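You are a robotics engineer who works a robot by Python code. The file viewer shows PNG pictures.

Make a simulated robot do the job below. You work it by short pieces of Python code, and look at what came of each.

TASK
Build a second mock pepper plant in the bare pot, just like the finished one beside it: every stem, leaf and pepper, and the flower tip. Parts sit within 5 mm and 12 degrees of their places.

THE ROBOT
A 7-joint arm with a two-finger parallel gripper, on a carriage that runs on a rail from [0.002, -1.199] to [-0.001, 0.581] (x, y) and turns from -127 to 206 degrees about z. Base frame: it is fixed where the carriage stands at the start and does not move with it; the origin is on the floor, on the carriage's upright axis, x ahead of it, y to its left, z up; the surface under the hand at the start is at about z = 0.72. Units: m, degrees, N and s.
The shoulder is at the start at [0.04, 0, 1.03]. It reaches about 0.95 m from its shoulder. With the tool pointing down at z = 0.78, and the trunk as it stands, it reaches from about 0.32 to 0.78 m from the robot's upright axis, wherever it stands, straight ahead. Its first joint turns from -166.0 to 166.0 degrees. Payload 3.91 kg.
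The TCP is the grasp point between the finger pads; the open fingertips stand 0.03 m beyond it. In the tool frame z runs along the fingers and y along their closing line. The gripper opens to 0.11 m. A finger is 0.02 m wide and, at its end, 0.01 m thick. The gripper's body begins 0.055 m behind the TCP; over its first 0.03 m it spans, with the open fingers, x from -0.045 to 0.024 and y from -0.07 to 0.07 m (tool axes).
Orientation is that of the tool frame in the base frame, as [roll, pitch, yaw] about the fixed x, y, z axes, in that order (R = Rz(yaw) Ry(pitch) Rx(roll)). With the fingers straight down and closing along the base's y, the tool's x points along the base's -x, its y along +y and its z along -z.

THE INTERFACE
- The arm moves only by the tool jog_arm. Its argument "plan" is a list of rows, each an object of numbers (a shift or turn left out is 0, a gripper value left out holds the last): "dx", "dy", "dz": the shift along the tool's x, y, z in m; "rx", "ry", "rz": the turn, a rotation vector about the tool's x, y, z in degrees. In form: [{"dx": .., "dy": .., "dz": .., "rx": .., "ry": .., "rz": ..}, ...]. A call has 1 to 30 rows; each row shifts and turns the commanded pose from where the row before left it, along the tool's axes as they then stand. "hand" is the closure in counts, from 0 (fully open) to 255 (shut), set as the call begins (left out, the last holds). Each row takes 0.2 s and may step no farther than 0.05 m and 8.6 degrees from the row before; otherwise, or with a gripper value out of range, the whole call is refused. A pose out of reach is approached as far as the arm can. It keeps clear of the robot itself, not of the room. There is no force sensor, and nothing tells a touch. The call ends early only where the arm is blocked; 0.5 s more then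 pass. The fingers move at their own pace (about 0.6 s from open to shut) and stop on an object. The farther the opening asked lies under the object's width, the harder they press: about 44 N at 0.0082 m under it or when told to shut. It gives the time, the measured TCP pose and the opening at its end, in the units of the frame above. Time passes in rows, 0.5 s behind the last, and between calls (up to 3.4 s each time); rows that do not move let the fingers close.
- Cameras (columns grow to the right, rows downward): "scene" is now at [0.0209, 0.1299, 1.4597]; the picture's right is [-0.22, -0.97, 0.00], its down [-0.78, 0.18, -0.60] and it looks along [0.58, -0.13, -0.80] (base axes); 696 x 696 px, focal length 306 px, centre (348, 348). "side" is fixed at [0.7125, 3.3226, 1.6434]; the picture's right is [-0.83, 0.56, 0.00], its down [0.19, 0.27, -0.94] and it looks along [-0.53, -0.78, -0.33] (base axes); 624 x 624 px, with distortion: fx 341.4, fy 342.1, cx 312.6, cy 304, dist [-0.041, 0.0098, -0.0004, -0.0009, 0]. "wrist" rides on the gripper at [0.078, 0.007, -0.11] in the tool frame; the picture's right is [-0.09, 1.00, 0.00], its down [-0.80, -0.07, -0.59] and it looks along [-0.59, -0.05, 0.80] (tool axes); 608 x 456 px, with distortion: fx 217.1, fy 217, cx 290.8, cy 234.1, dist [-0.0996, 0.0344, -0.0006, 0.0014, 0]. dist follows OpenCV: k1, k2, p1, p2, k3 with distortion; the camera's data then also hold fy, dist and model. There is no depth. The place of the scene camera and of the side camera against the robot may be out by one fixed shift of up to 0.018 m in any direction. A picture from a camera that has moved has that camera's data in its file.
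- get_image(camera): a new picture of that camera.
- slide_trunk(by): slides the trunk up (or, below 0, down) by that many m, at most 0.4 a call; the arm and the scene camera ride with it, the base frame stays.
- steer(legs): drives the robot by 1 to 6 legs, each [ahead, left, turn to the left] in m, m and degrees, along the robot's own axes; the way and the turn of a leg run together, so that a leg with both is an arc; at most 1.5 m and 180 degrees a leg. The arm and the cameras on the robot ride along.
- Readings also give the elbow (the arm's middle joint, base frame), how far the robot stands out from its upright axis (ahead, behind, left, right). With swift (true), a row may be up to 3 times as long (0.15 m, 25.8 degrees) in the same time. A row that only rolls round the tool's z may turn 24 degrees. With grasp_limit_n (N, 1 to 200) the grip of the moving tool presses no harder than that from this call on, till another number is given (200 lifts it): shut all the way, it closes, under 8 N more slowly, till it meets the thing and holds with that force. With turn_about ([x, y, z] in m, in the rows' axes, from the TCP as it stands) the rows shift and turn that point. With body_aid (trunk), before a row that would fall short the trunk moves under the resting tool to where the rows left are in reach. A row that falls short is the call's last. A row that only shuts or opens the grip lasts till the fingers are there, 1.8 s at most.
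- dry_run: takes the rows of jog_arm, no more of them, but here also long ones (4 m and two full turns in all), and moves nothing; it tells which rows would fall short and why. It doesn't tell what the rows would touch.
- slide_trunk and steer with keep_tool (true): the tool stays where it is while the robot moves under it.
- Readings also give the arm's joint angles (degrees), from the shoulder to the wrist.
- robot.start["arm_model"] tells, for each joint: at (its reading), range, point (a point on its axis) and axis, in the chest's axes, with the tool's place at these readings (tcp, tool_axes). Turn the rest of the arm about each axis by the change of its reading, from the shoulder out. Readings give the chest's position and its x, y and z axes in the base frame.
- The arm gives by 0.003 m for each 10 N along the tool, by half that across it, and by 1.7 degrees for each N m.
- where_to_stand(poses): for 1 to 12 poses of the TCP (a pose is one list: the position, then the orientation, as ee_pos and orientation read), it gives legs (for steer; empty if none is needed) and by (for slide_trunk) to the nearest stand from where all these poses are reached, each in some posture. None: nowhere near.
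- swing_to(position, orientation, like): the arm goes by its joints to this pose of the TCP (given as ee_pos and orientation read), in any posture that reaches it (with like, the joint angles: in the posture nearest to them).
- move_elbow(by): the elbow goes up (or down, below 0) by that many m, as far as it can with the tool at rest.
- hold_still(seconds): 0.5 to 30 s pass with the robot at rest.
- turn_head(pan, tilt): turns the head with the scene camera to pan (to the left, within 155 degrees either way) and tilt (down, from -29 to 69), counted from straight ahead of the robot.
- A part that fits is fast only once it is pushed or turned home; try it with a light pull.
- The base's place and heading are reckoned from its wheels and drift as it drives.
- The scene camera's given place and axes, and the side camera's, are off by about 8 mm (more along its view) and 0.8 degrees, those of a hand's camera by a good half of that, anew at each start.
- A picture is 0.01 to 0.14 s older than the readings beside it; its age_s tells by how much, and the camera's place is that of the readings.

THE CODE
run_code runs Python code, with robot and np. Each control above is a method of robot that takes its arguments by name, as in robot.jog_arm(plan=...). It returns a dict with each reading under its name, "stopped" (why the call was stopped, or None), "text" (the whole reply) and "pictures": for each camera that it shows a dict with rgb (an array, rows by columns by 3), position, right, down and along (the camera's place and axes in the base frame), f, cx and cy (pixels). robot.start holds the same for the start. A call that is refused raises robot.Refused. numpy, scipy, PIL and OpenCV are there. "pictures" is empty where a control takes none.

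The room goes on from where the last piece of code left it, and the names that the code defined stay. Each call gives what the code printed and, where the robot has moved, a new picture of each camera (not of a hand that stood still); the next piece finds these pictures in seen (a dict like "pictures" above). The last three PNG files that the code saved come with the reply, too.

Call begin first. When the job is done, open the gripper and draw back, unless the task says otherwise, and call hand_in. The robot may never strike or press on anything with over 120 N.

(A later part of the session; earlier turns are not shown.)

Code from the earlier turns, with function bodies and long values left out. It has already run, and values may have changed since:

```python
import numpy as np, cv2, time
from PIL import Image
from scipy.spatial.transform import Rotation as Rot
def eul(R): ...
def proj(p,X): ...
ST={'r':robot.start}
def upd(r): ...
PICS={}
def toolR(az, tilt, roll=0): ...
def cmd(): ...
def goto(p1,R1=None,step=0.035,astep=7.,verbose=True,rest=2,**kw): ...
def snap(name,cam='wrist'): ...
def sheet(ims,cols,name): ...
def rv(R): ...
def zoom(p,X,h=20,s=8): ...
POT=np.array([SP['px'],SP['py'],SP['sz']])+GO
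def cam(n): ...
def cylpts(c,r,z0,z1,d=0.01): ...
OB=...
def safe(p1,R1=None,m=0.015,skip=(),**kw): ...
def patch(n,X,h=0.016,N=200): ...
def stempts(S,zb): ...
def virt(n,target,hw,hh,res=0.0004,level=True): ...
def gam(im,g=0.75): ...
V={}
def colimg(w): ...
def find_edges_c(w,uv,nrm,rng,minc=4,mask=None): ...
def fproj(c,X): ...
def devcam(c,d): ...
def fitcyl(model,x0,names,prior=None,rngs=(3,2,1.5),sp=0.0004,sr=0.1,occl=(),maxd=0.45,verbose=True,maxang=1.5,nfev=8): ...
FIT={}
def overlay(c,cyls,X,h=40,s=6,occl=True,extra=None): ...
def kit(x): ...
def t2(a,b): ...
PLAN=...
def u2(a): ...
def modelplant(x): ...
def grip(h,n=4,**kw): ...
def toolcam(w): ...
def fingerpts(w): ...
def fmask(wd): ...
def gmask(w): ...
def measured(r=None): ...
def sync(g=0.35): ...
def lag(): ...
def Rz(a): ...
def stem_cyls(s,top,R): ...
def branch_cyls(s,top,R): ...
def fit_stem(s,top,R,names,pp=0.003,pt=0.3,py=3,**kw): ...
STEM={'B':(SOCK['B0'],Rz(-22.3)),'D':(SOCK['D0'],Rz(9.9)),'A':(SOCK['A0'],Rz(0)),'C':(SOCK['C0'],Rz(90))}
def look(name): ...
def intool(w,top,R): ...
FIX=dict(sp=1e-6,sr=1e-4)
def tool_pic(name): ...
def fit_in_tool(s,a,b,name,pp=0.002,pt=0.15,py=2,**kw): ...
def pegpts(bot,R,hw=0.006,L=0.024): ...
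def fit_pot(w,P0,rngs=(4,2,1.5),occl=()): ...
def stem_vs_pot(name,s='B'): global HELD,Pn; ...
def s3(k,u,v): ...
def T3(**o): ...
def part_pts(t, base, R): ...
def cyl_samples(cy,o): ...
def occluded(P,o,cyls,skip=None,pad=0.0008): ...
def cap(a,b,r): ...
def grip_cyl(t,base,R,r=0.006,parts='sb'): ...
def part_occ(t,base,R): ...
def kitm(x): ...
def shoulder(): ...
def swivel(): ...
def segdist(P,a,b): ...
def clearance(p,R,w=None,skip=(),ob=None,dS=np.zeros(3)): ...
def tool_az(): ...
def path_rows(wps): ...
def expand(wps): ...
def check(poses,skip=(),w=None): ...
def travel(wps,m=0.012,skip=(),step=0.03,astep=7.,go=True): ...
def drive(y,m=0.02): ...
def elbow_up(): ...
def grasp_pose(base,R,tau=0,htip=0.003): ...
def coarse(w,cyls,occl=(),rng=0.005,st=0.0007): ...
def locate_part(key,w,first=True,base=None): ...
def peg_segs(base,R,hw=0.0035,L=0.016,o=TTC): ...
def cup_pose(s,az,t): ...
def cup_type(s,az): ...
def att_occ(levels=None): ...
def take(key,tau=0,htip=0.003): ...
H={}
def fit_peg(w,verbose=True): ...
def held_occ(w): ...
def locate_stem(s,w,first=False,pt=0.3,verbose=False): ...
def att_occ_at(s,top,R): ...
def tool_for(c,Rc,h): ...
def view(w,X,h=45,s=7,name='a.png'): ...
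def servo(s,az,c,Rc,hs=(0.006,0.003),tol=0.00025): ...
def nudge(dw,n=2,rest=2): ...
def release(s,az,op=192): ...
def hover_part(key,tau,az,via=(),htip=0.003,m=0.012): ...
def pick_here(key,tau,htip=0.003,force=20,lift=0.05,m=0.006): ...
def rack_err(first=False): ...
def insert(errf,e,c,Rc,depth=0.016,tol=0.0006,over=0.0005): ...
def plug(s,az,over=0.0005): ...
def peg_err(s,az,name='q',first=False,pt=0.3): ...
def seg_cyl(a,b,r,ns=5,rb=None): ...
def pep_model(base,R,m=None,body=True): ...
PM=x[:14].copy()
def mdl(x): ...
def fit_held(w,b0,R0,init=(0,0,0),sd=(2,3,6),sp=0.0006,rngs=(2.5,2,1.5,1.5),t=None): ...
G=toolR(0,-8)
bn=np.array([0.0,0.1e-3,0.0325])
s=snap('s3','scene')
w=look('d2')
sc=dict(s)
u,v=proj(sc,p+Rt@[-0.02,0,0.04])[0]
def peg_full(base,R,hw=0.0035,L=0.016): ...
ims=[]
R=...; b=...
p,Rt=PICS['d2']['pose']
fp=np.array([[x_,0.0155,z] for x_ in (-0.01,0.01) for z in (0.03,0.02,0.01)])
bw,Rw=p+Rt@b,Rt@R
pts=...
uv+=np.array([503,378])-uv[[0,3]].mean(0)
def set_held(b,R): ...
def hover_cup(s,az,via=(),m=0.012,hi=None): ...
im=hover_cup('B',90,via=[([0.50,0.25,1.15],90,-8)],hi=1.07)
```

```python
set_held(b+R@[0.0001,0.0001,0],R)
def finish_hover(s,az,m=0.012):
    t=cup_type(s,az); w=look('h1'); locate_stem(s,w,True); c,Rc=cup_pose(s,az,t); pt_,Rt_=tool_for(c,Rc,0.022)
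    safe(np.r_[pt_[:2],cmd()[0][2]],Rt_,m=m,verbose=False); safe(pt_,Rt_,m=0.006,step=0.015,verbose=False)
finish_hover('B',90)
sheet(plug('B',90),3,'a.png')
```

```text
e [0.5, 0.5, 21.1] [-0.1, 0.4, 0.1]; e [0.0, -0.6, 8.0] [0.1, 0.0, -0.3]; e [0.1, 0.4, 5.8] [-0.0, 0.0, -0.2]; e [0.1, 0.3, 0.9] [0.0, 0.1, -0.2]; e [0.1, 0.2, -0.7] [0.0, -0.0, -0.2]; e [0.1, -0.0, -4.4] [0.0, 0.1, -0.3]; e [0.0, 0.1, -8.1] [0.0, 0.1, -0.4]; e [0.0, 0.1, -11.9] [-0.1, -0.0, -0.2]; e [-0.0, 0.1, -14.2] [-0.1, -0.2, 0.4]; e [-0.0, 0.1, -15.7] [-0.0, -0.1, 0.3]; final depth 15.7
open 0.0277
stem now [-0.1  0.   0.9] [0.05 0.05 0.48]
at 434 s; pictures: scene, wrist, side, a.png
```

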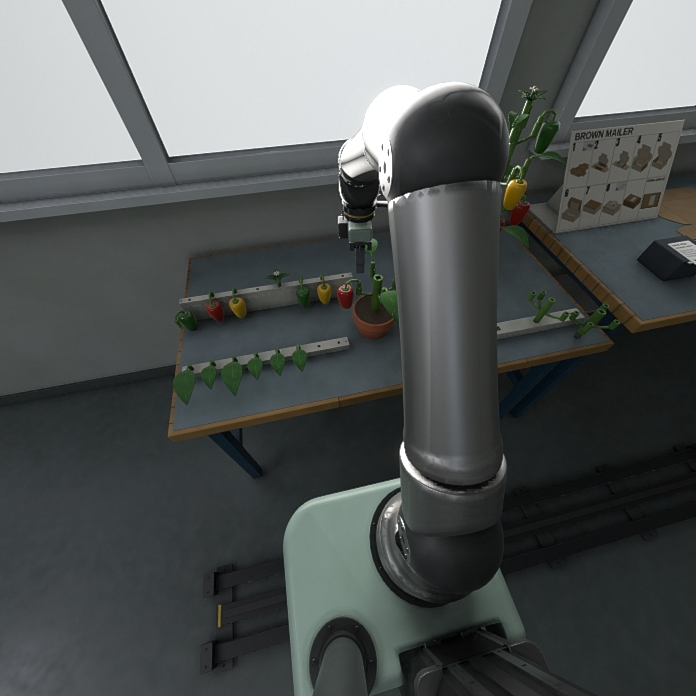

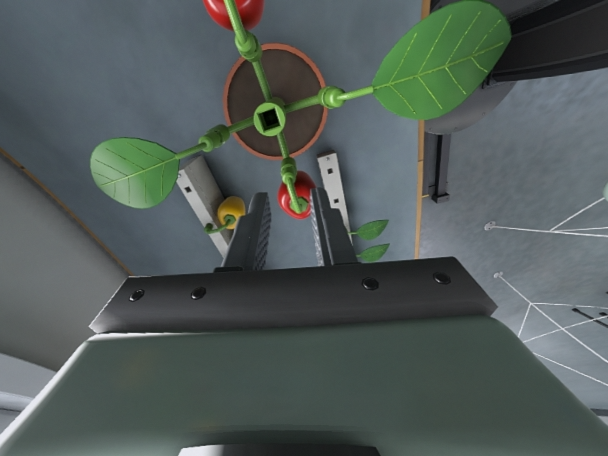

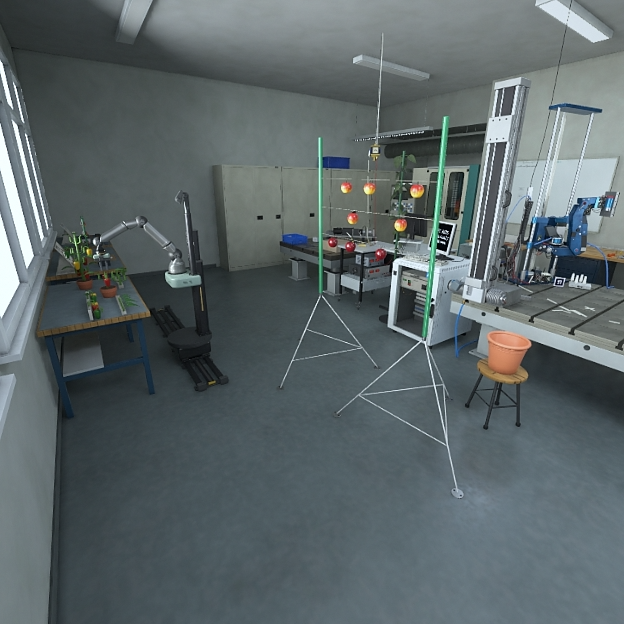

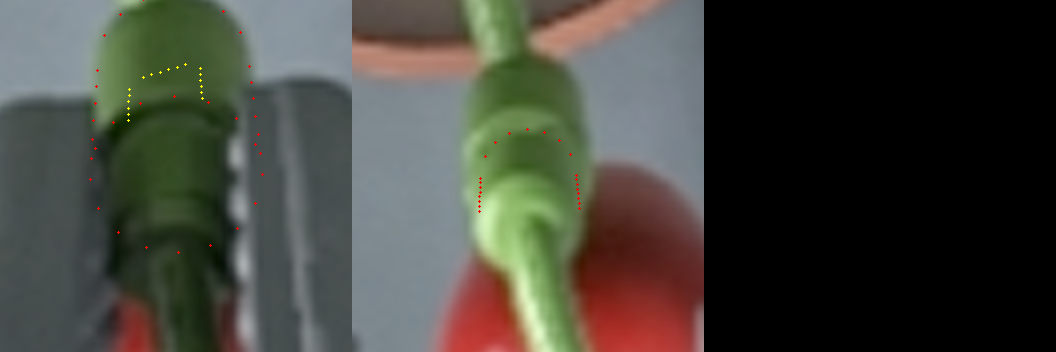

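```python
def locate_kit_stem(s,w,first=False):
    top,R=STEM[s]
    if first: top=top+coarse(w,stem_cyls(s,top,R),branch_cyls(s,top,R))
    mk=lambda x:(top+x[:3],Rot.from_rotvec(x[3:]*10).as_matrix()@R)
    x=fitcyl(lambda x:stem_cyls(s,*mk(x)),np.zeros(6),[w],prior=np.r_[0.002,0.002,0.001,np.radians([0.12,0.12,1.0])/10],occl=branch_cyls(s,top,R),rngs=(2.5,1.5,1.5),verbose=False,**FIX)
    STEM[s]=mk(x); a,b=intool(w,*STEM[s]); print(' stem in tool',(a*1e3).round(2),eul(b).round(1),'n',sum(len(m[1]) for m in FIT['MM'][0])); return a,b
def fit_held_stem(w,pt=0.25):
    s=H['t']; a,b=H['base'],H['R']; t=dict(w); t['pose']=(np.zeros(3),np.eye(3)); mk=lambda x:(a+x[:3],Rot.from_rotvec(x[3:]*10).as_matrix()@b)
    x=fitcyl(lambda x:stem_cyls(s,*mk(x)),np.zeros(6),[t],prior=np.r_[np.ones(3)*0.001,np.radians([pt,pt,1])/10],occl=branch_cyls(s,a,b),rngs=(2,1.5),verbose=False,**FIX)
    a2,b2=mk(x); print(' held change',(x[:3]*1e3).round(2),np.degrees(x[3:]*10).round(2),'tip',((a2+b2@[0,0,-0.114])*1e3).round(2)); return a2,b2
def pick_stem(s,rel,lift=0.10):
    top,R=STEM[s]; yaw=eul(R)[2]; az=yaw+rel; grip(176,4)
    travel([(top+[0,0,0.13],az,0),(top+[0,0,0.05],az,0)],skip=('stem'+s,))
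    w=look('b1'); locate_kit_stem(s,w,True); top,R=STEM[s]; Rg=toolR(eul(R)[2]+rel,0)
    goto(top+[0,0,0.045],Rg,verbose=False,rest=1); goto(top+[0,0,0.004],Rg,step=0.008,verbose=False,rest=3)
    for i in range(4):
        w=look('b2'); a,b=locate_kit_stem(s,w)
        if i and abs(a[1])<0.0004 and abs(a[0])<0.001: break
        nudge(cmd()[1]@(a-[0,0,0.002 if i%2==0 else 0.0035]))
    wd=grip(255,8,grasp_limit_n=35); print(' width',wd)
    H.clear(); H.update(t=s,base=a*[1,0,1],R=b,tau=0,rel=rel); OB.pop('stem'+s)
    w=look('b3'); H['base'],H['R']=fit_held_stem(w)
    goto(cmd()[0]+[0,0,0.03],step=0.004,verbose=False); print(lag()); goto(cmd()[0]+[0,0,lift],step=0.015,verbose=False)
    w=look('b4'); H['base'],H['R']=fit_held_stem(w)
    ST['held']=H['base']+np.r_[stempts([c['top'] for c in stem_cyls(s,np.zeros(3),np.eye(3))],-0.09),cylpts([0,0],0.008,-0.114,-0.09,0.005)]@H['R'].T
    return w
travel([([0.58,0.11,1.06],60,0),([0.42,0.12,1.08],0,0)]); elbow_up()
drive(-0.12)
w=pick_stem('D',0)
bot=H['base']+H['R']@[0,0,-0.09]
sheet([gam(overlay(toolcam(w),FIT['cyls'],[0,0,0.03],85,4)),gam(overlay(toolcam(w),[],bot,20,16,extra=pegpts(bot,H['R'])))],2,'a.png')
```

```text
clear (0.0474, 'B90', 'fing-') q [-6.3, 0.6, -9.8, 115.7, -0.1, 63.5, -4.3] pos [0.4208, 0.1197, 1.0795]
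swivel 0 [-6.3, 0.6, -9.8, 115.7, -0.1, 63.5, -4.4]
base [0.0022, -0.1197, -0.5] (0.1204, 'B180', 'fing+')
clear (0.0594, 'stemC', 'fing+') q [33.1, 39.6, -17.3, 94.3, 14.7, 48.2, -66.7] pos [0.4272, -0.5197, 0.883]
 stem in tool [ 1.22  0.6  50.21] [-180.    -0.   179.8] n 120
 stem in tool [-1.68 -1.17  5.19] [180.   -0.1 179.9] n 111
 stem in tool [-0.02  0.62  2.15] [179.9  -0.1 179.8] n 110
 stem in tool [ 0.22 -0.32  3.29] [180.   -0.1 179.8] n 111
 width 0.0208
 held change [ 0.06  0.23 -0.08] [ 0.24 -0.    0.45] tip [  0.44  -0.3  117.22]
(array([-0.5,  0.2,  0.2]), array([0.03, 0.01, 0.08]))
 held change [ 0.03  0.11 -0.18] [0.22 0.05 0.07] tip [  0.56  -0.62 117.04]
at 458 s; pictures: scene, wrist, side, a.png
```

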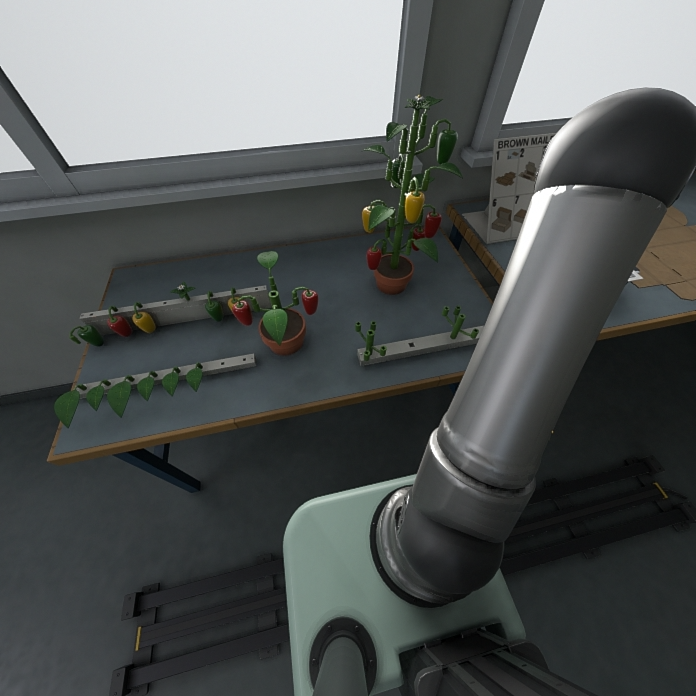

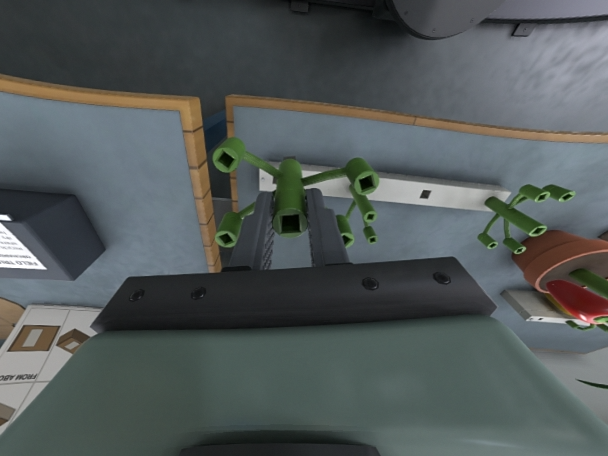

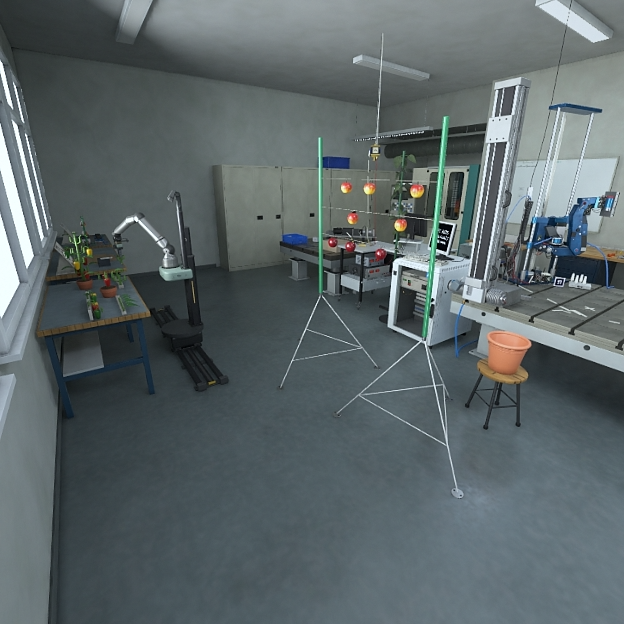

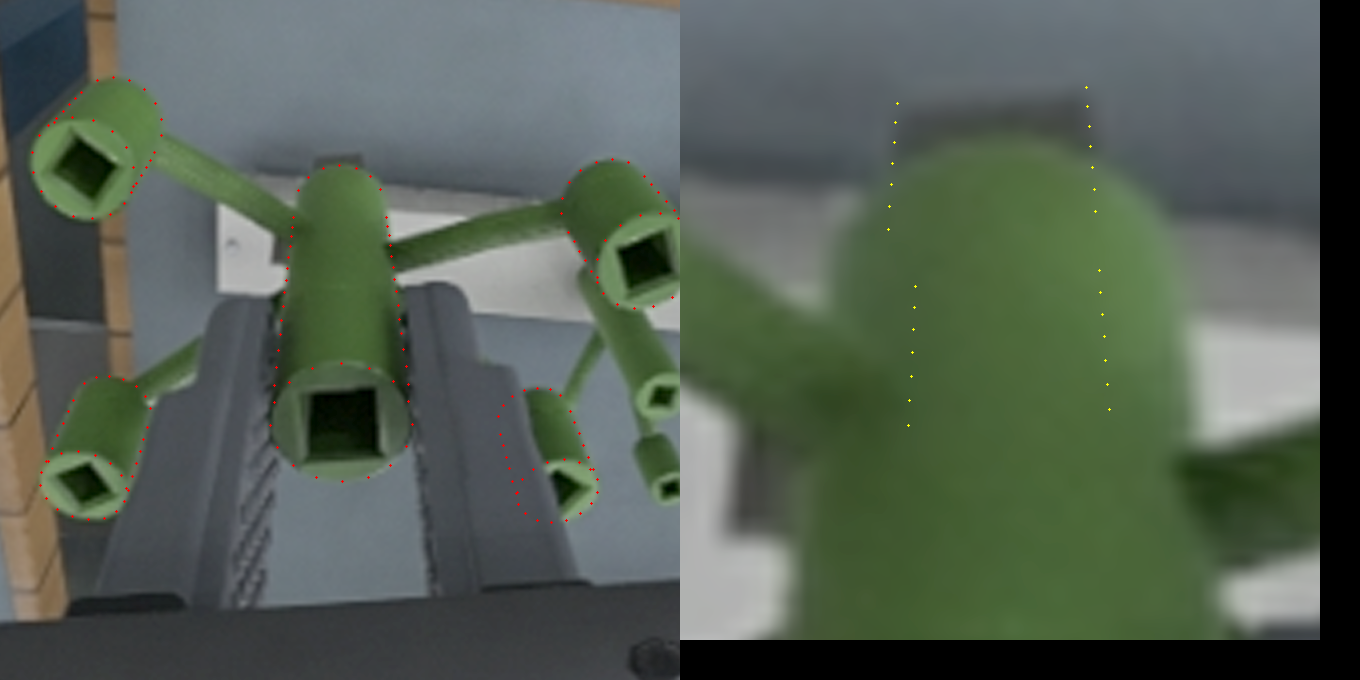

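```python
PEGL={'D':0.024,'A':0.024,'C':0.024}; LOWER={'D':'B','A':'D','C':'A'}
def stem_tool_for(c,Rc,h):
    R=Rc@H['R'].T; return c+Rc[:,2]*(h+0.09+PEGL[H['t']])-R@H['base'],R
def stem_err(first=False,refit=False):
    s=LOWER[H['t']]; w=look('q')
    if refit: H['base'],H['R']=fit_held_stem(w,0.1)
    locate_stem(s,w,first,0.2); c,Rc=STEM[s]; p,R=w['pose']
    tip=p+R@(H['base']-H['R'][:,2]*(0.09+PEGL[H['t']])); e=Rc.T@(tip-c); rr=rv(Rc.T@R@H['R'])
    print(' e',(e*1e3).round(1).tolist(),rr.round(1).tolist(),sum(len(m[1]) for m in FIT['MM'][0]),end=';')
    return e,c,Rc,w
c,Rc=STEM['B']; pt_,Rt_=stem_tool_for(c,Rc,0.035); print(pt_)
travel([([0.43,-0.50,1.11],5,0),([0.43,-0.06,1.11],0,0),(np.r_[pt_[:2],1.11],0,0),(pt_,0,0)],step=0.022)
e,c,Rc,w=stem_err(True,True); print(STEM['B'][0]-POT,rv(STEM['B'][1]))
Image.fromarray(gam(overlay(cam(w),FIT['cyls'],c,70,6))).save('a.png')
```

```text
[0.6033 0.0604 1.067 ]
clear (0.0357, 'stemB', 'held') q [-17.6, 32.5, 0.8, 72.8, -0.3, 74.8, 17.9] pos [0.6038, 0.0604, 1.0667]
 held change [-0.5  -0.08  0.3 ] [-0.01  0.12  0.11] tip [  0.32  -0.67 117.33]
 e [1.0, -1.1, 35.0] [-0.2, 0.4, -0.5] 95;[-0.     -0.0002  0.1207] [-0.1358 -0.0099  0.0875]
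at 468 s; pictures: scene, wrist, side, a.png
```

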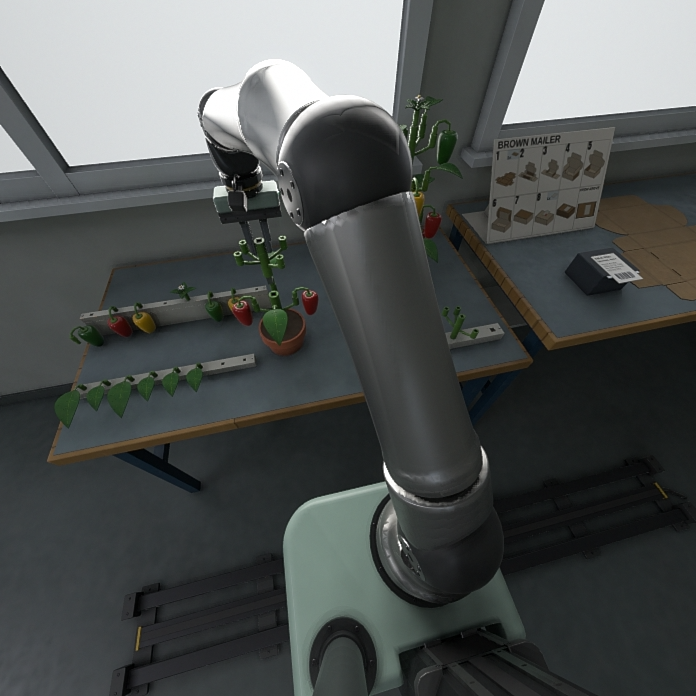

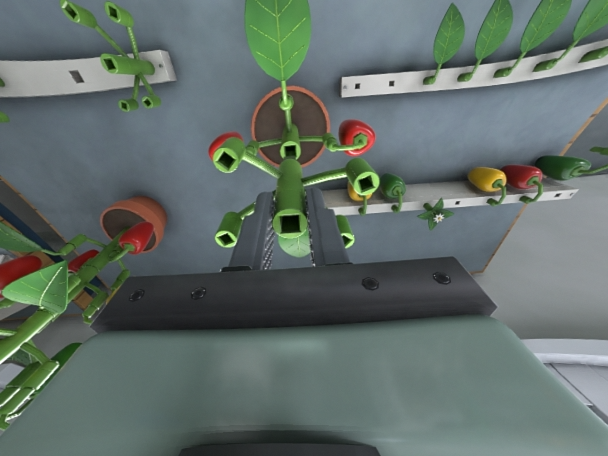

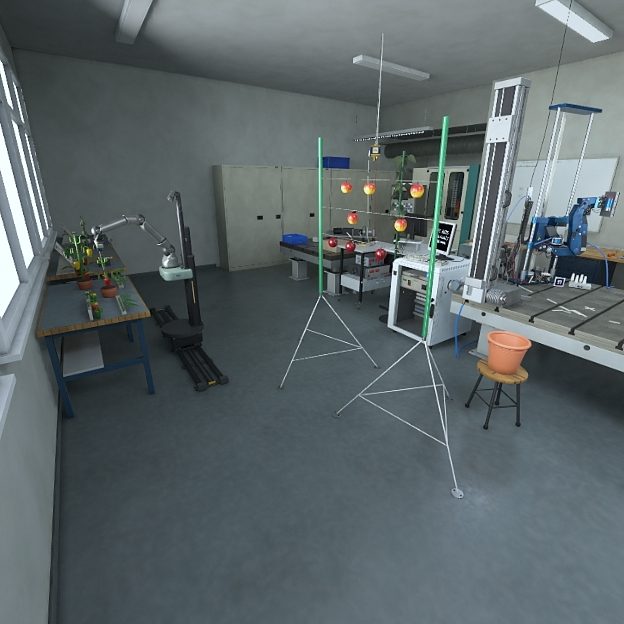

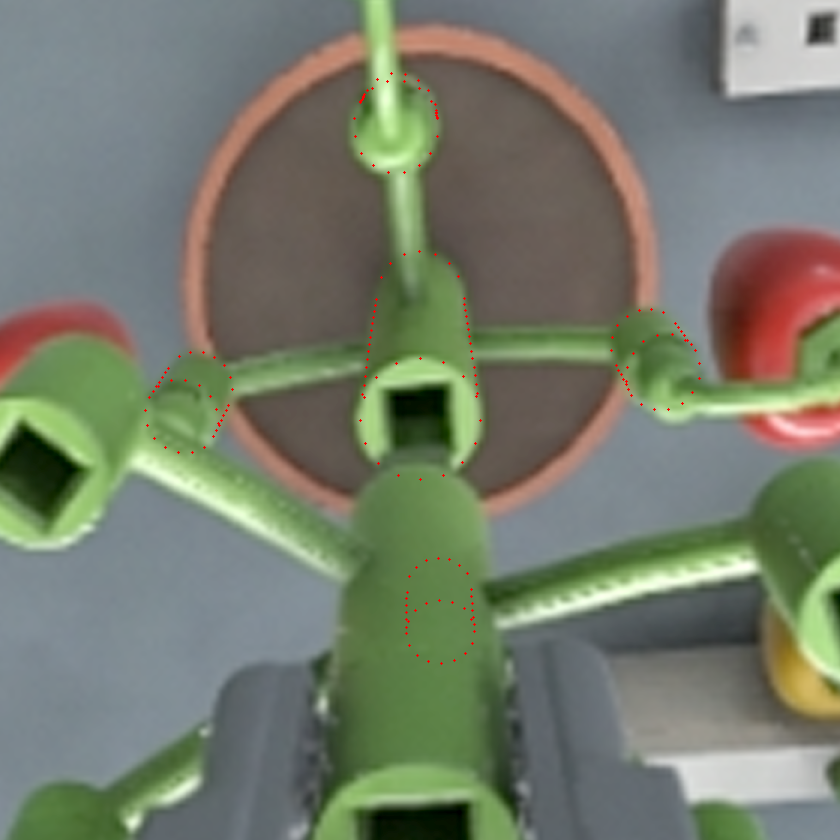

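```python
H['R']=Rot.from_euler('x',-0.12,degrees=True).as_matrix()@H['R']; print((H['base']+H['R']@[0,0,-0.114])*1e3)
e,c,Rc,w=insert(stem_err,e,c,Rc,depth=0.024,over=0.002)
Image.fromarray(gam(overlay(cam(w),FIT['cyls'],c,70,5))).save('a.png')
```

```text
[  0.316   -0.4308 117.3338]
 e [-1.6, -0.2, 8.4] [-0.1, -0.1, 0.1] 77; e [0.1, -0.4, 5.6] [-0.2, -0.1, 0.1] 72; e [0.3, 0.0, 2.4] [-0.2, 0.0, 0.0] 75; e [0.2, -0.0, 0.2] [-0.1, -0.0, 0.2] 77; e [-0.0, -0.5, -2.5] [-0.1, -0.1, 0.0] 78; e [-0.5, -0.5, -7.4] [-0.1, -0.2, -0.0] 75; e [-0.2, -0.2, -12.3] [0.2, -0.2, 0.1] 77; e [-0.5, -0.3, -16.9] [0.4, -0.3, 0.1] 75; e [-0.4, -0.4, -21.4] [0.4, -0.5, 0.1] 78; e [-0.3, -0.4, -22.0] [0.4, -0.6, 0.1] 75; e [-0.1, -0.5, -22.9] [0.2, -0.6, 0.1] 79; final depth 22.9
at 478 s; pictures: scene, wrist, side, a.png
```

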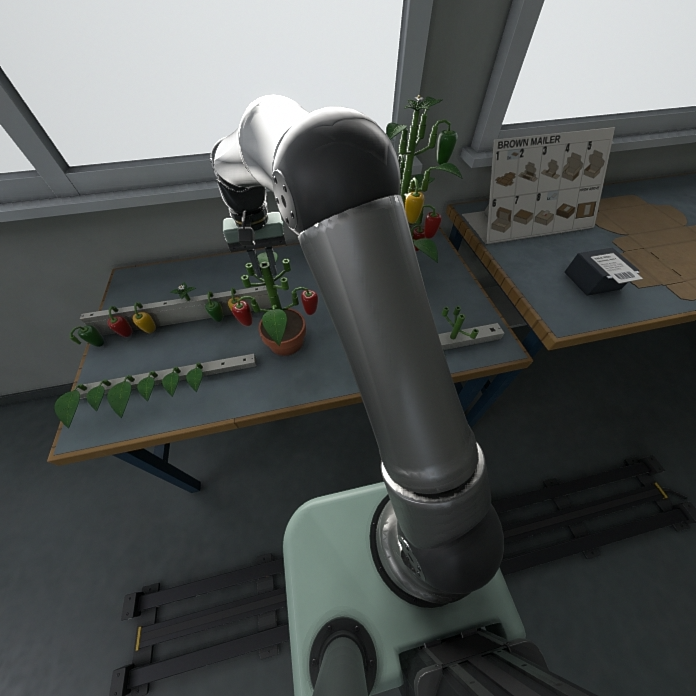

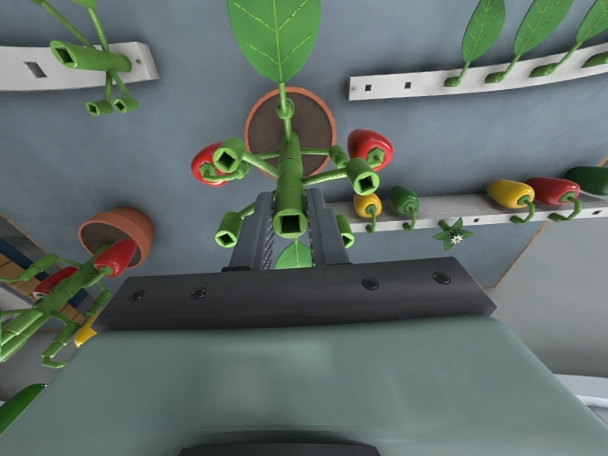

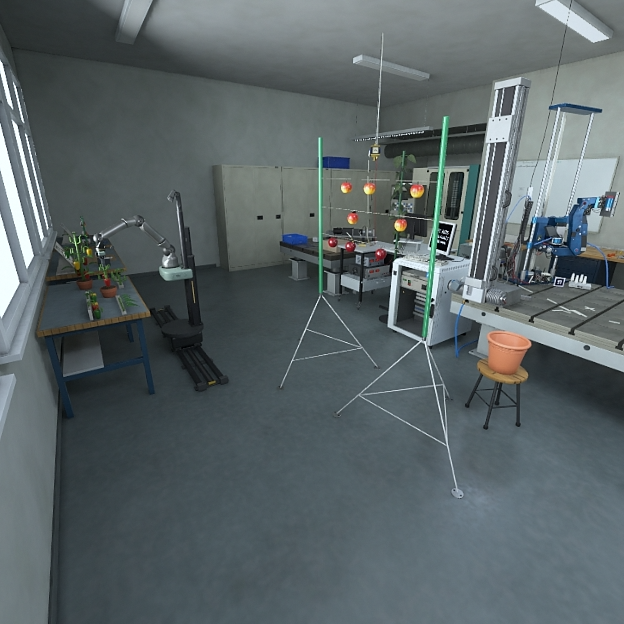

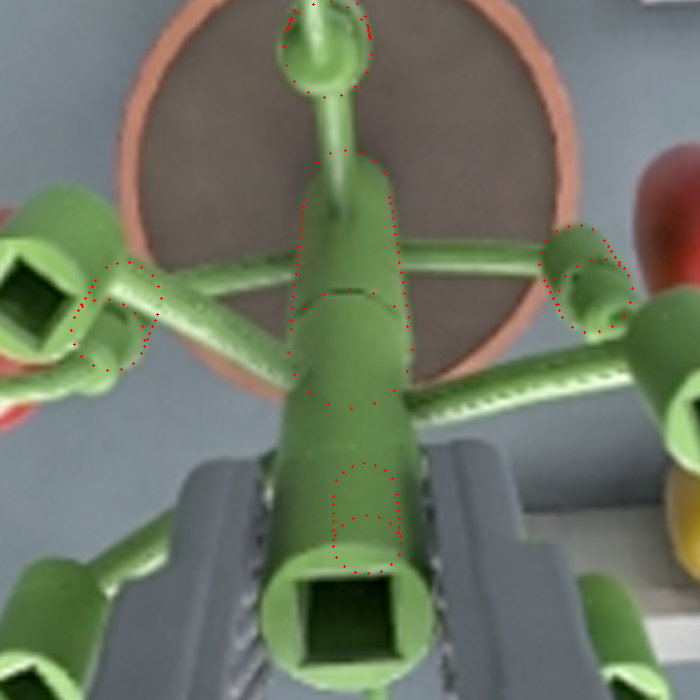

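```python
nudge(-Rc[:,2]*0.0015); e,c,Rc,w=stem_err(); print(cmd()[0])
nudge(Rc[:,2]*0.004); e,c,Rc,w=stem_err(); print(cmd()[0])
def release_stem():
    s=H['t']; lo=LOWER[s]; print('open',grip(176,6)); H.clear(); ST['held']=None
    STEM[s]=(STEM[lo][0]+STEM[lo][1][:,2]*0.09,STEM[lo][1].copy())
    goto(cmd()[0]+[0,0,0.05],step=0.008,verbose=False,rest=3); w=look('r2'); locate_stem(s,w,True,0.5)
    print(s,'top vs nominal',((STEM[s][0]-POT-[0,0,PLAN[s]['z']])*1e3).round(1),rv(STEM[s][1]).round(2))
    OB['stem'+s]=stempts([c['top'] for c in stem_cyls(s,*STEM[s])],STEM[s][0][2]-0.09)
release_stem()
```

```text
e [-0.2, -0.6, -22.9] [0.2, -0.6, 0.1] 76;[0.6033 0.0619 1.0075]
 e [-0.4, -0.4, -21.7] [0.3, -0.6, 0.1] 76;[0.6037 0.0619 1.0081]
open 0.0339
D top vs nominal [ 0.5 -0.   0.4] [0.05 0.59 0.47]
at 484 s; pictures: scene, wrist, side
```

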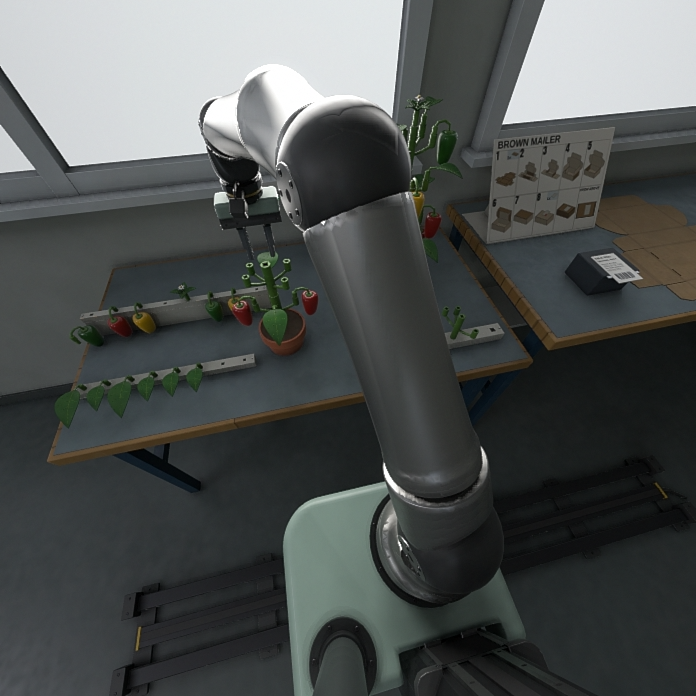

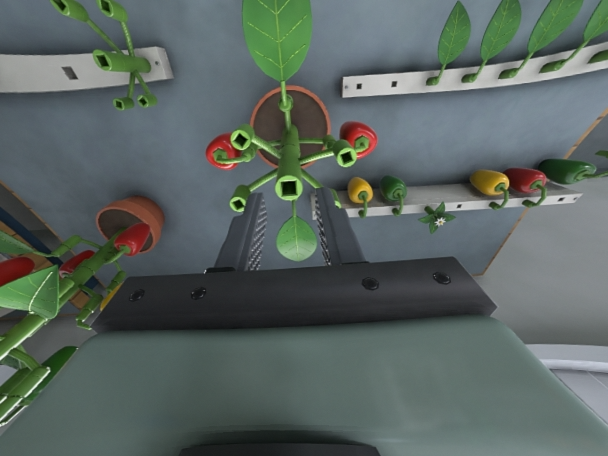

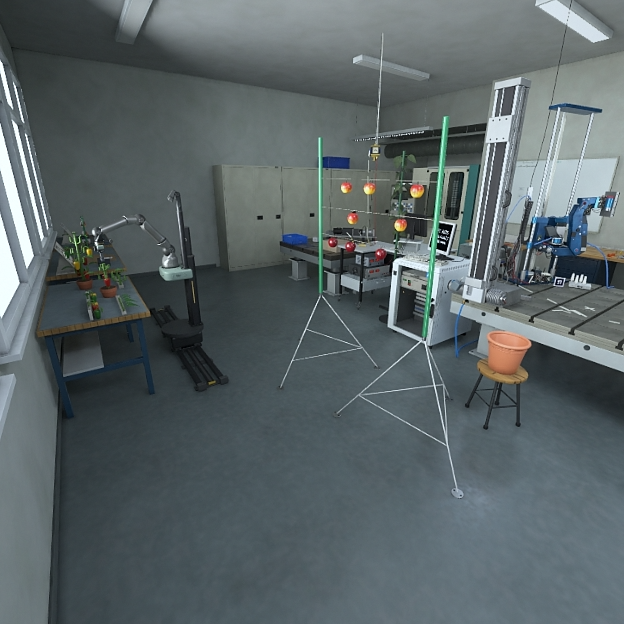

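```python
def hover_cup(s,az,via=(),m=0.012,hi=None):
    t=cup_type(s,az); assert t==H['t'],(t,H['t'])
    c,Rc=cup_pose(s,az,t); pt_,Rt_=tool_for(c,Rc,0.022)
    hi=hi or pt_[2]+(0.05 if t in 'Ll' else 0.10)
    travel(list(via)+[(np.r_[pt_[:2],hi],az,-H['tau'])],m=m,step=0.022,astep=5.5)
    w=look('h1'); b0=H['base']; b1=fit_peg(w); im=gam(overlay(toolcam(w),peg_segs(b1,H['R']),[-0.008,0,0.025],40,5))
    if np.linalg.norm(b1-b0)>0.0006: Image.fromarray(im).save('a.png'); raise RuntimeError('part moved in the fingers')
    H['base']=(b0+b1)/2; finish_hover(s,az,m)
    return im
travel([([0.55,0.0,1.13],0,0)]); grip(200); drive(0.32)
hover_part('pep1',8,-179.8,via=[([0.62,0.33,1.05],-179.8,-8),([0.74,0.22,0.97],-179.8,-8)])
ims=pick_here('pep1',8,htip=0.0028,force=35,lift=0.07)
sheet(ims,2,'b.png')
im=hover_cup('D',50,via=[([0.74,0.21,0.99],-179.8,-8),([0.64,0.30,1.13],-179.8,-8),([0.62,0.26,1.15],50,-8)],hi=1.15)
sheet([im]+plug('D',50),3,'a.png')
```

```text
clear (0.0337, 'stemD', 'fing+') q [-13.6, 19.3, 0.1, 83.8, 0.2, 76.5, 13.0] pos [0.5472, -0.0005, 1.1284]
base [-0.0008, 0.3212, -0.4] (0.1002, 'stemD', 'fing-')
clear (0.0283, 'B0', 'body2') q [-0.1, 64.6, -27.6, 48.7, 29.8, 64.2, 156.4] pos [0.7576, 0.1874, 0.878]
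 part pep1 shift [-1.47 -0.19 -0.24] own [0.13 0.01 0.  ] n 23
 descent clearance (0.0236, 'B0', 'body2')
 part pep1 shift [-0.96 -1.23 -0.4 ] own [-0.07  0.02 -0.  ] n 18
 to go [ 1.64 -1.37 -1.92]
 part pep1 shift [-1.11 -0.19 -0.78] own [ 0.08  0.07 -0.  ] n 20
 to go [-0.22  0.68 -0.07]
 part pep1 shift [-1.63 -0.71 -0.6 ] own [-0.02 -0.02 -0.  ] n 23
 to go [-0.48 -0.56 -0.09]
 width 0.0104
 peg [0.42 0.28] [6, 6, 6]
 held [-0.82  0.28 32.8 ] width 0.0104
clear (0.0415, 'prack', 'held') q [19.1, 45.3, 5.1, 37.9, -11.1, 100.2, -67.5] pos [0.6381, 0.1034, 1.1485]
 peg [-0.19  0.04] [6, 6, 6]
 e [-0.2, -1.4, 22.4] [-0.1, -0.1, -0.3]; e [-0.1, 0.8, 7.3] [0.2, 0.2, 0.1]; e [-0.5, -0.7, 5.4] [0.0, 0.4, 0.0]; e [0.3, 0.5, 1.1] [-0.0, 0.6, -0.0]; e [0.2, 0.3, -1.6] [0.1, 1.1, -0.1]; e [0.2, 0.2, -3.7] [0.1, 1.1, -0.1]; e [0.1, 0.2, -8.0] [0.1, 1.1, -0.2]; e [0.0, 0.2, -12.5] [0.0, 1.3, -0.2]; e [-0.0, 0.2, -15.5] [0.2, 1.4, -0.3]; e [-0.3, 0.3, -18.1] [0.1, 1.6, -0.2]; final depth 18.1
open 0.0275
stem now [1.  0.9 1.4] [ 1.24 -0.82  0.48]
at 541 s; pictures: scene, wrist, side, b.png, a.png
```

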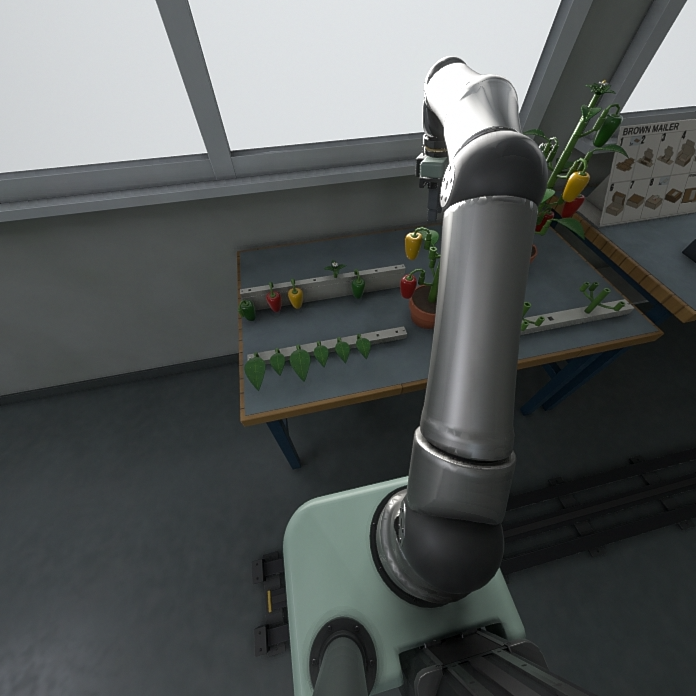

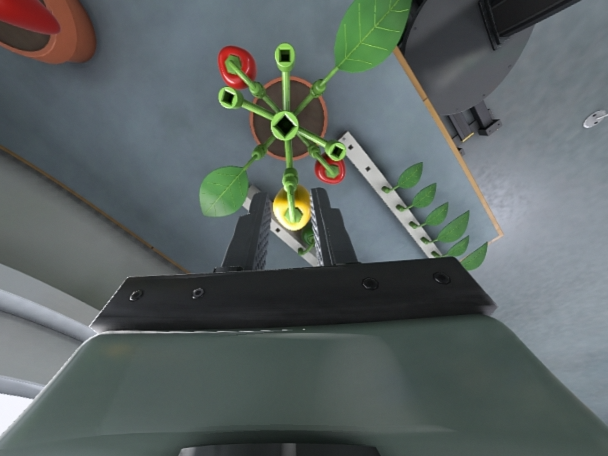

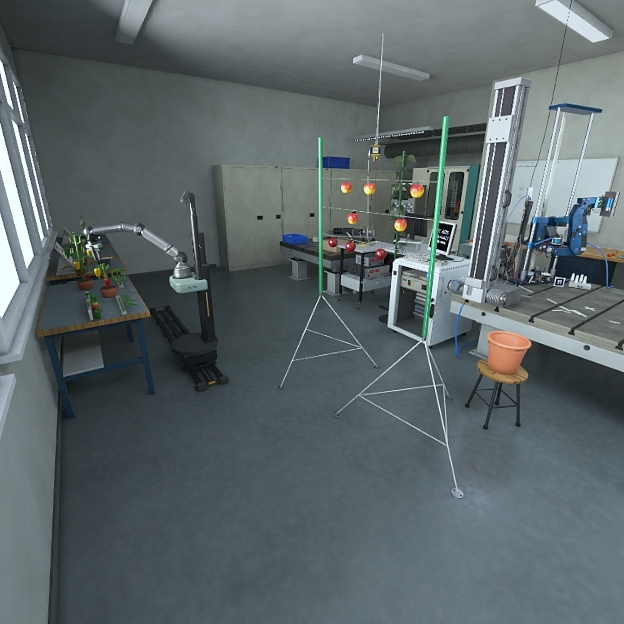

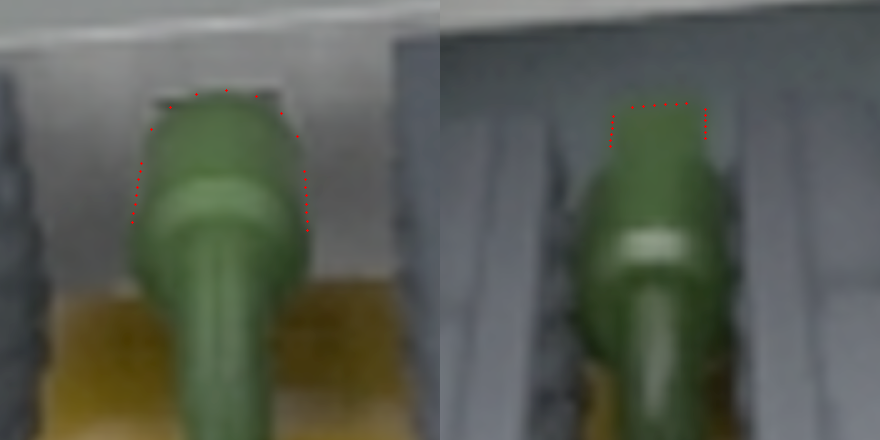

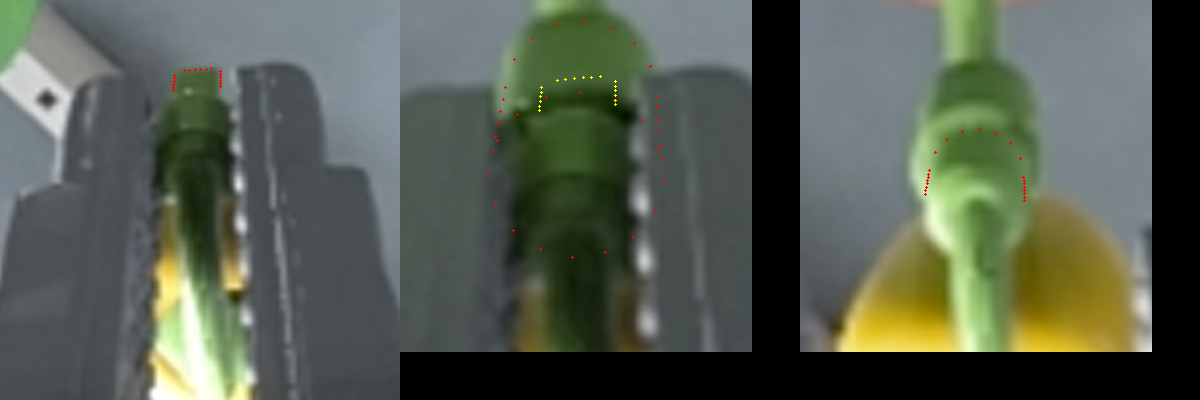

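```python
def locate_stem(s,w,first=False,pt=0.3,verbose=False):
    top,R=STEM[s]; R=Rz(np.clip(eul(R)[2],-2,2)); top=np.r_[top[:2],POT[2]+PLAN[s]['z']+0.0003]; ho=held_occ(w) if H else []
    if first: top=top+coarse(w,stem_cyls(s,top,R),att_occ_at(s,top,R)+ho+branch_cyls(s,top,R))
    mk=lambda x:(top+x[:3],Rot.from_rotvec(x[3:]*10).as_matrix()@R)
    x=fitcyl(lambda x:stem_cyls(s,*mk(x)),np.zeros(6),[w],prior=np.r_[0.002,0.002,0.0007,np.radians([pt,pt,1.0])/10],occl=branch_cyls(s,top,R)+att_occ_at(s,top,R)+ho,rngs=(2.5,1.5,1.5),verbose=verbose,**FIX)
    STEM[s]=mk(x); return STEM[s]
def stemrep(s): print(s,'top vs nominal',((STEM[s][0]-POT-[0,0,PLAN[s]['z']])*1e3).round(1),rv(STEM[s][1]).round(2))
for n in ('q','r2'): locate_stem('D',PICS[n]); stemrep('D')
b,R=cup_pose('D',50,'yellow'); OB['D50']=part_pts('yellow',b,R)
travel([([0.62,0.12,1.13],50,-8),([0.60,0.36,1.10],120,-8)])
drive(0.36)
hover_part('pep6',8,180.2,via=[([0.68,0.50,1.0],180.2,-8)])
ims=pick_here('pep6',8,htip=0.0028,force=35,lift=0.07); sheet(ims,2,'b.png')
```

```text
D top vs nominal [0.3 0.8 0.1] [-0.23  0.54  0.55]
D top vs nominal [1.4 1.2 0.7] [0.22 0.52 0.47]
clear (0.0473, 'D50', 'fing-') q [8.2, 26.1, 22.2, 80.3, -18.1, 73.3, -103.7] pos [0.6022, 0.3599, 1.1002]
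base [-0.0015, 0.3571, -0.5] (0.3344, 'D50', 'arm')
clear (0.0443, 'pep5', 'fing+') q [-2.2, 65.6, 30.0, 47.3, -32.1, 65.4, -154.6] pos [0.7577, 0.519, 0.8783]
 part pep6 shift [ 0.07 -0.77 -0.62] own [ 0.16 -0.08  0.  ] n 23
 descent clearance (0.0287, 'pep5', 'fb+')
 part pep6 shift [-0.36 -0.36 -0.59] own [-0.03  0.02 -0.  ] n 23
 to go [-0.39  1.52 -1.55]
 part pep6 shift [-0.41 -0.92 -1.05] own [ 0.01 -0.06 -0.  ] n 20
 to go [ 0.41 -0.39 -0.55]
 width 0.0102
 peg [-3.19  0.48] [6, 6, 6]
 held [ 2.69  0.48 33.76] width 0.0102
at 561 s; pictures: scene, wrist, side, b.png
```

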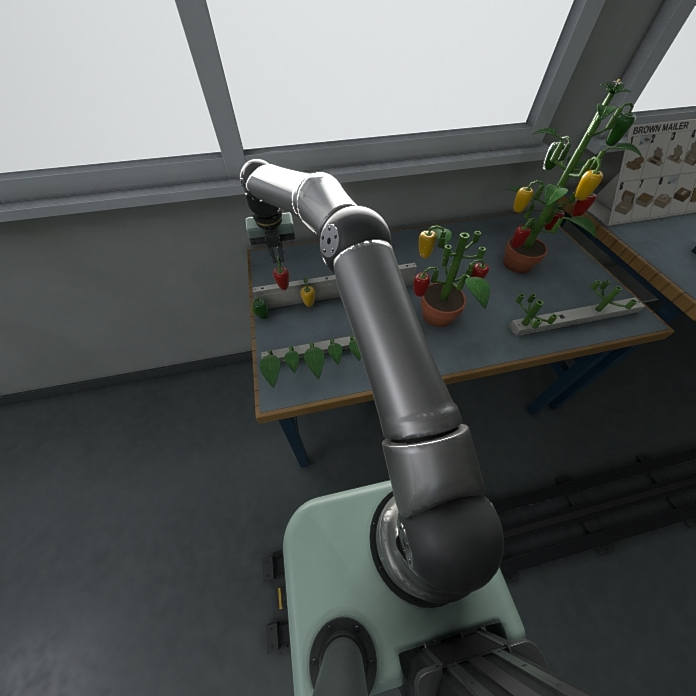

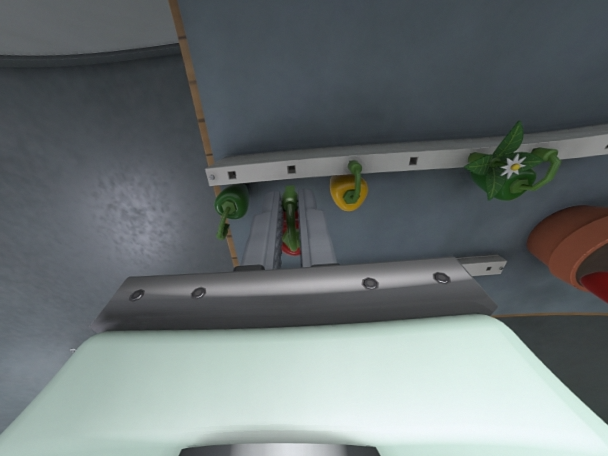

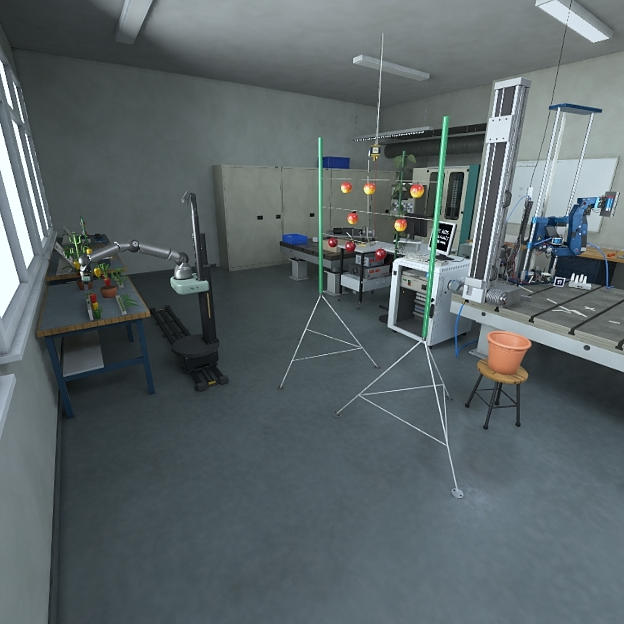

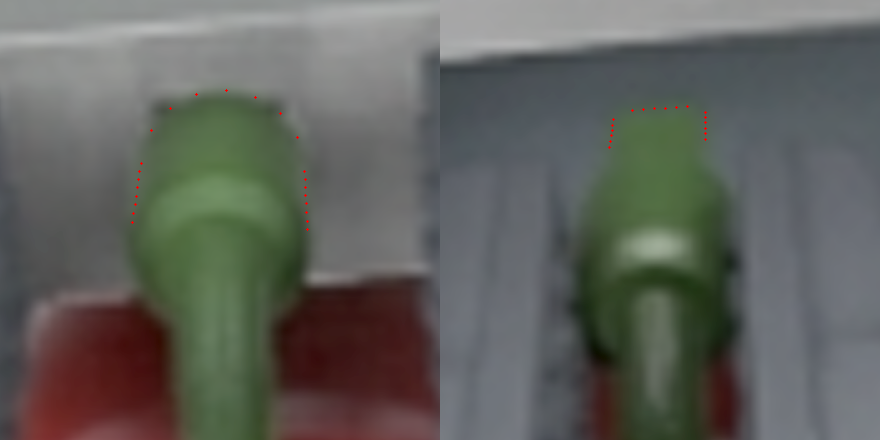

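```python
w=look('d3'); print(w['w'])
s=snap('s4','scene')
p,Rt=w['pose']
sheet([gam(zoom(toolcam(PICS[n]),[-0.008,0,0.025],45,5),0.6) for n in ('p2','d3','h1')],3,'a.png')
Image.fromarray(gam(zoom(s,p+Rt@[-0.02,0,0.04],30,14))).save('b.png')
b,R=fit_held(w,np.array([0.001,0.0002,0.034]),G.T,(0,3,0),sd=(0.7,4,3),sp=0.003,rngs=(2.5,1.5,1.2)); print(b)
```

```text
0.0102
 held: shift [ 0.52  0.17 -0.57] rpy [ 0.1  3.3 -0.6] sd [0.3 0.9 0.4] n [6, 6, 6, 6, 9, 5, 4]
[0.002  0.0004 0.0335]
at 561 s; pictures: a.png, b.png
```

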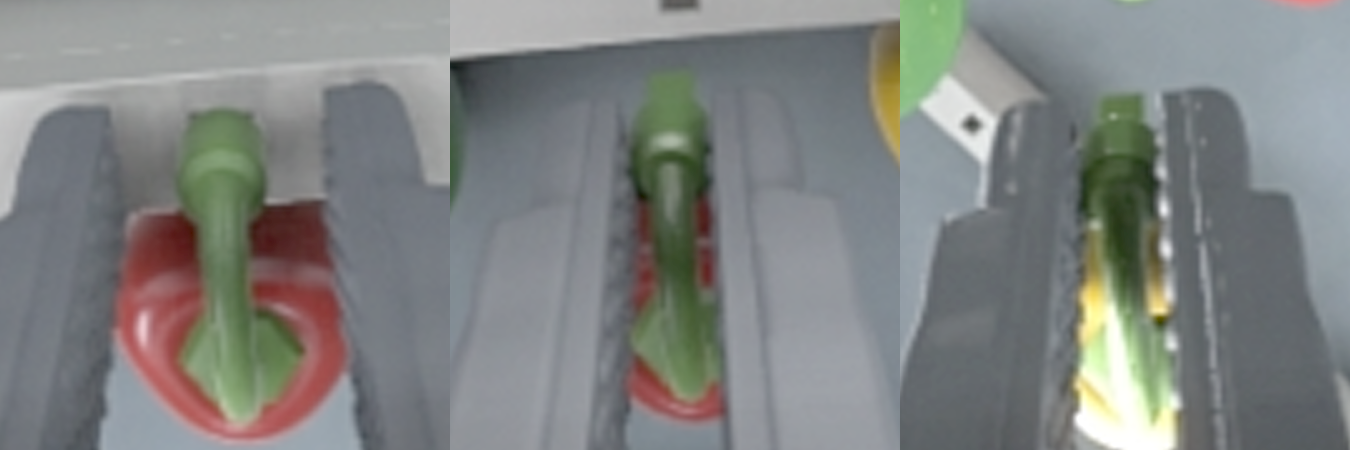

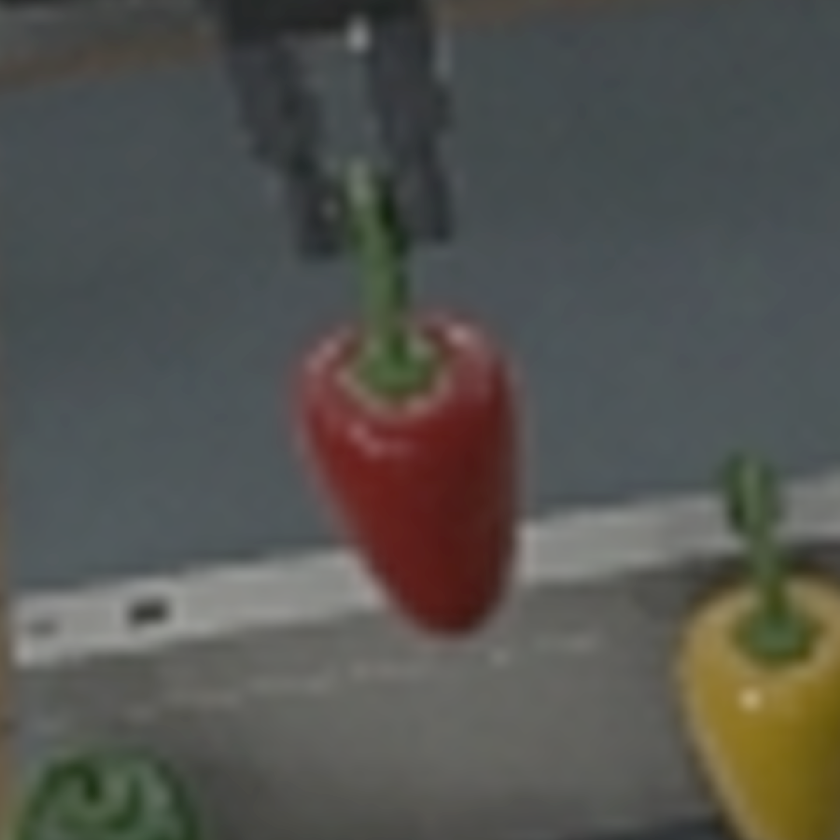

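```python
set_held(b,R)
travel([([0.72,0.51,1.0],180.2,-8),([0.45,0.52,1.22],90,-8)],step=0.015,astep=4)
def side_check(name='s5',pan=0,tilt=35):
    upd(robot.turn_head(pan=pan,tilt=tilt)); s=snap(name,'scene'); w=look('d4'); p,Rt=w['pose']
    u,v=proj(s,p+Rt@[-0.015,0,0.035])[0]; b,R=H['base'],H['R']; bw,Rw=p+Rt@b,Rt@R
    fp=np.array([[x_,0.0155,z] for x_ in (-0.01,0.01) for z in (0.03,0.02,0.01)])
    pts=np.r_[p+fp@Rt.T,np.array([bw+Rw@[x_,y_,z] for x_,y_,z in ((0.0035,0.0035,-0.016),(-0.0035,0.0035,-0.016),(PM[2],0,PM[3]),(PM[4],0,PM[5]),(PM[6],0,PM[7]),(0.0365,0,-0.02),(0.0365,0,-0.04),(0.0365,0,-0.066))])]
    uv=(proj(s,pts)-[u-40,v-40])*10; print(uv.round(0).tolist())
    Image.fromarray(gam(zoom(s,p+Rt@[-0.015,0,0.035],40,10))).save('b.png'); return w
w=side_check()
b2,R2=fit_held(w,b,R,(0,0,0),sd=(0.7,2,3),sp=0.001,rngs=(2,1.5,1.2)); print(b2)
```

```text
clear (0.0389, 'prack', 'held') q [-6.2, 8.4, 22.0, 85.0, -10.4, 90.7, -62.3] pos [0.4498, 0.5205, 1.2188]
[[423.0, 431.0], [412.0, 382.0], [402.0, 332.0], [545.0, 417.0], [537.0, 367.0], [528.0, 317.0], [485.0, 472.0], [526.0, 470.0], [368.0, 274.0], [291.0, 314.0], [286.0, 382.0], [293.0, 486.0], [305.0, 575.0], [320.0, 685.0]]
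 held: shift [-0.08 -0.3   0.63] rpy [-0.3 -0.5  0.5] sd [0.3 0.6 0.4] n [6, 6, 6, 10, 10, 4, 6]
[0.0018 0.     0.0341]
at 570 s; pictures: scene, wrist, side, b.png
```

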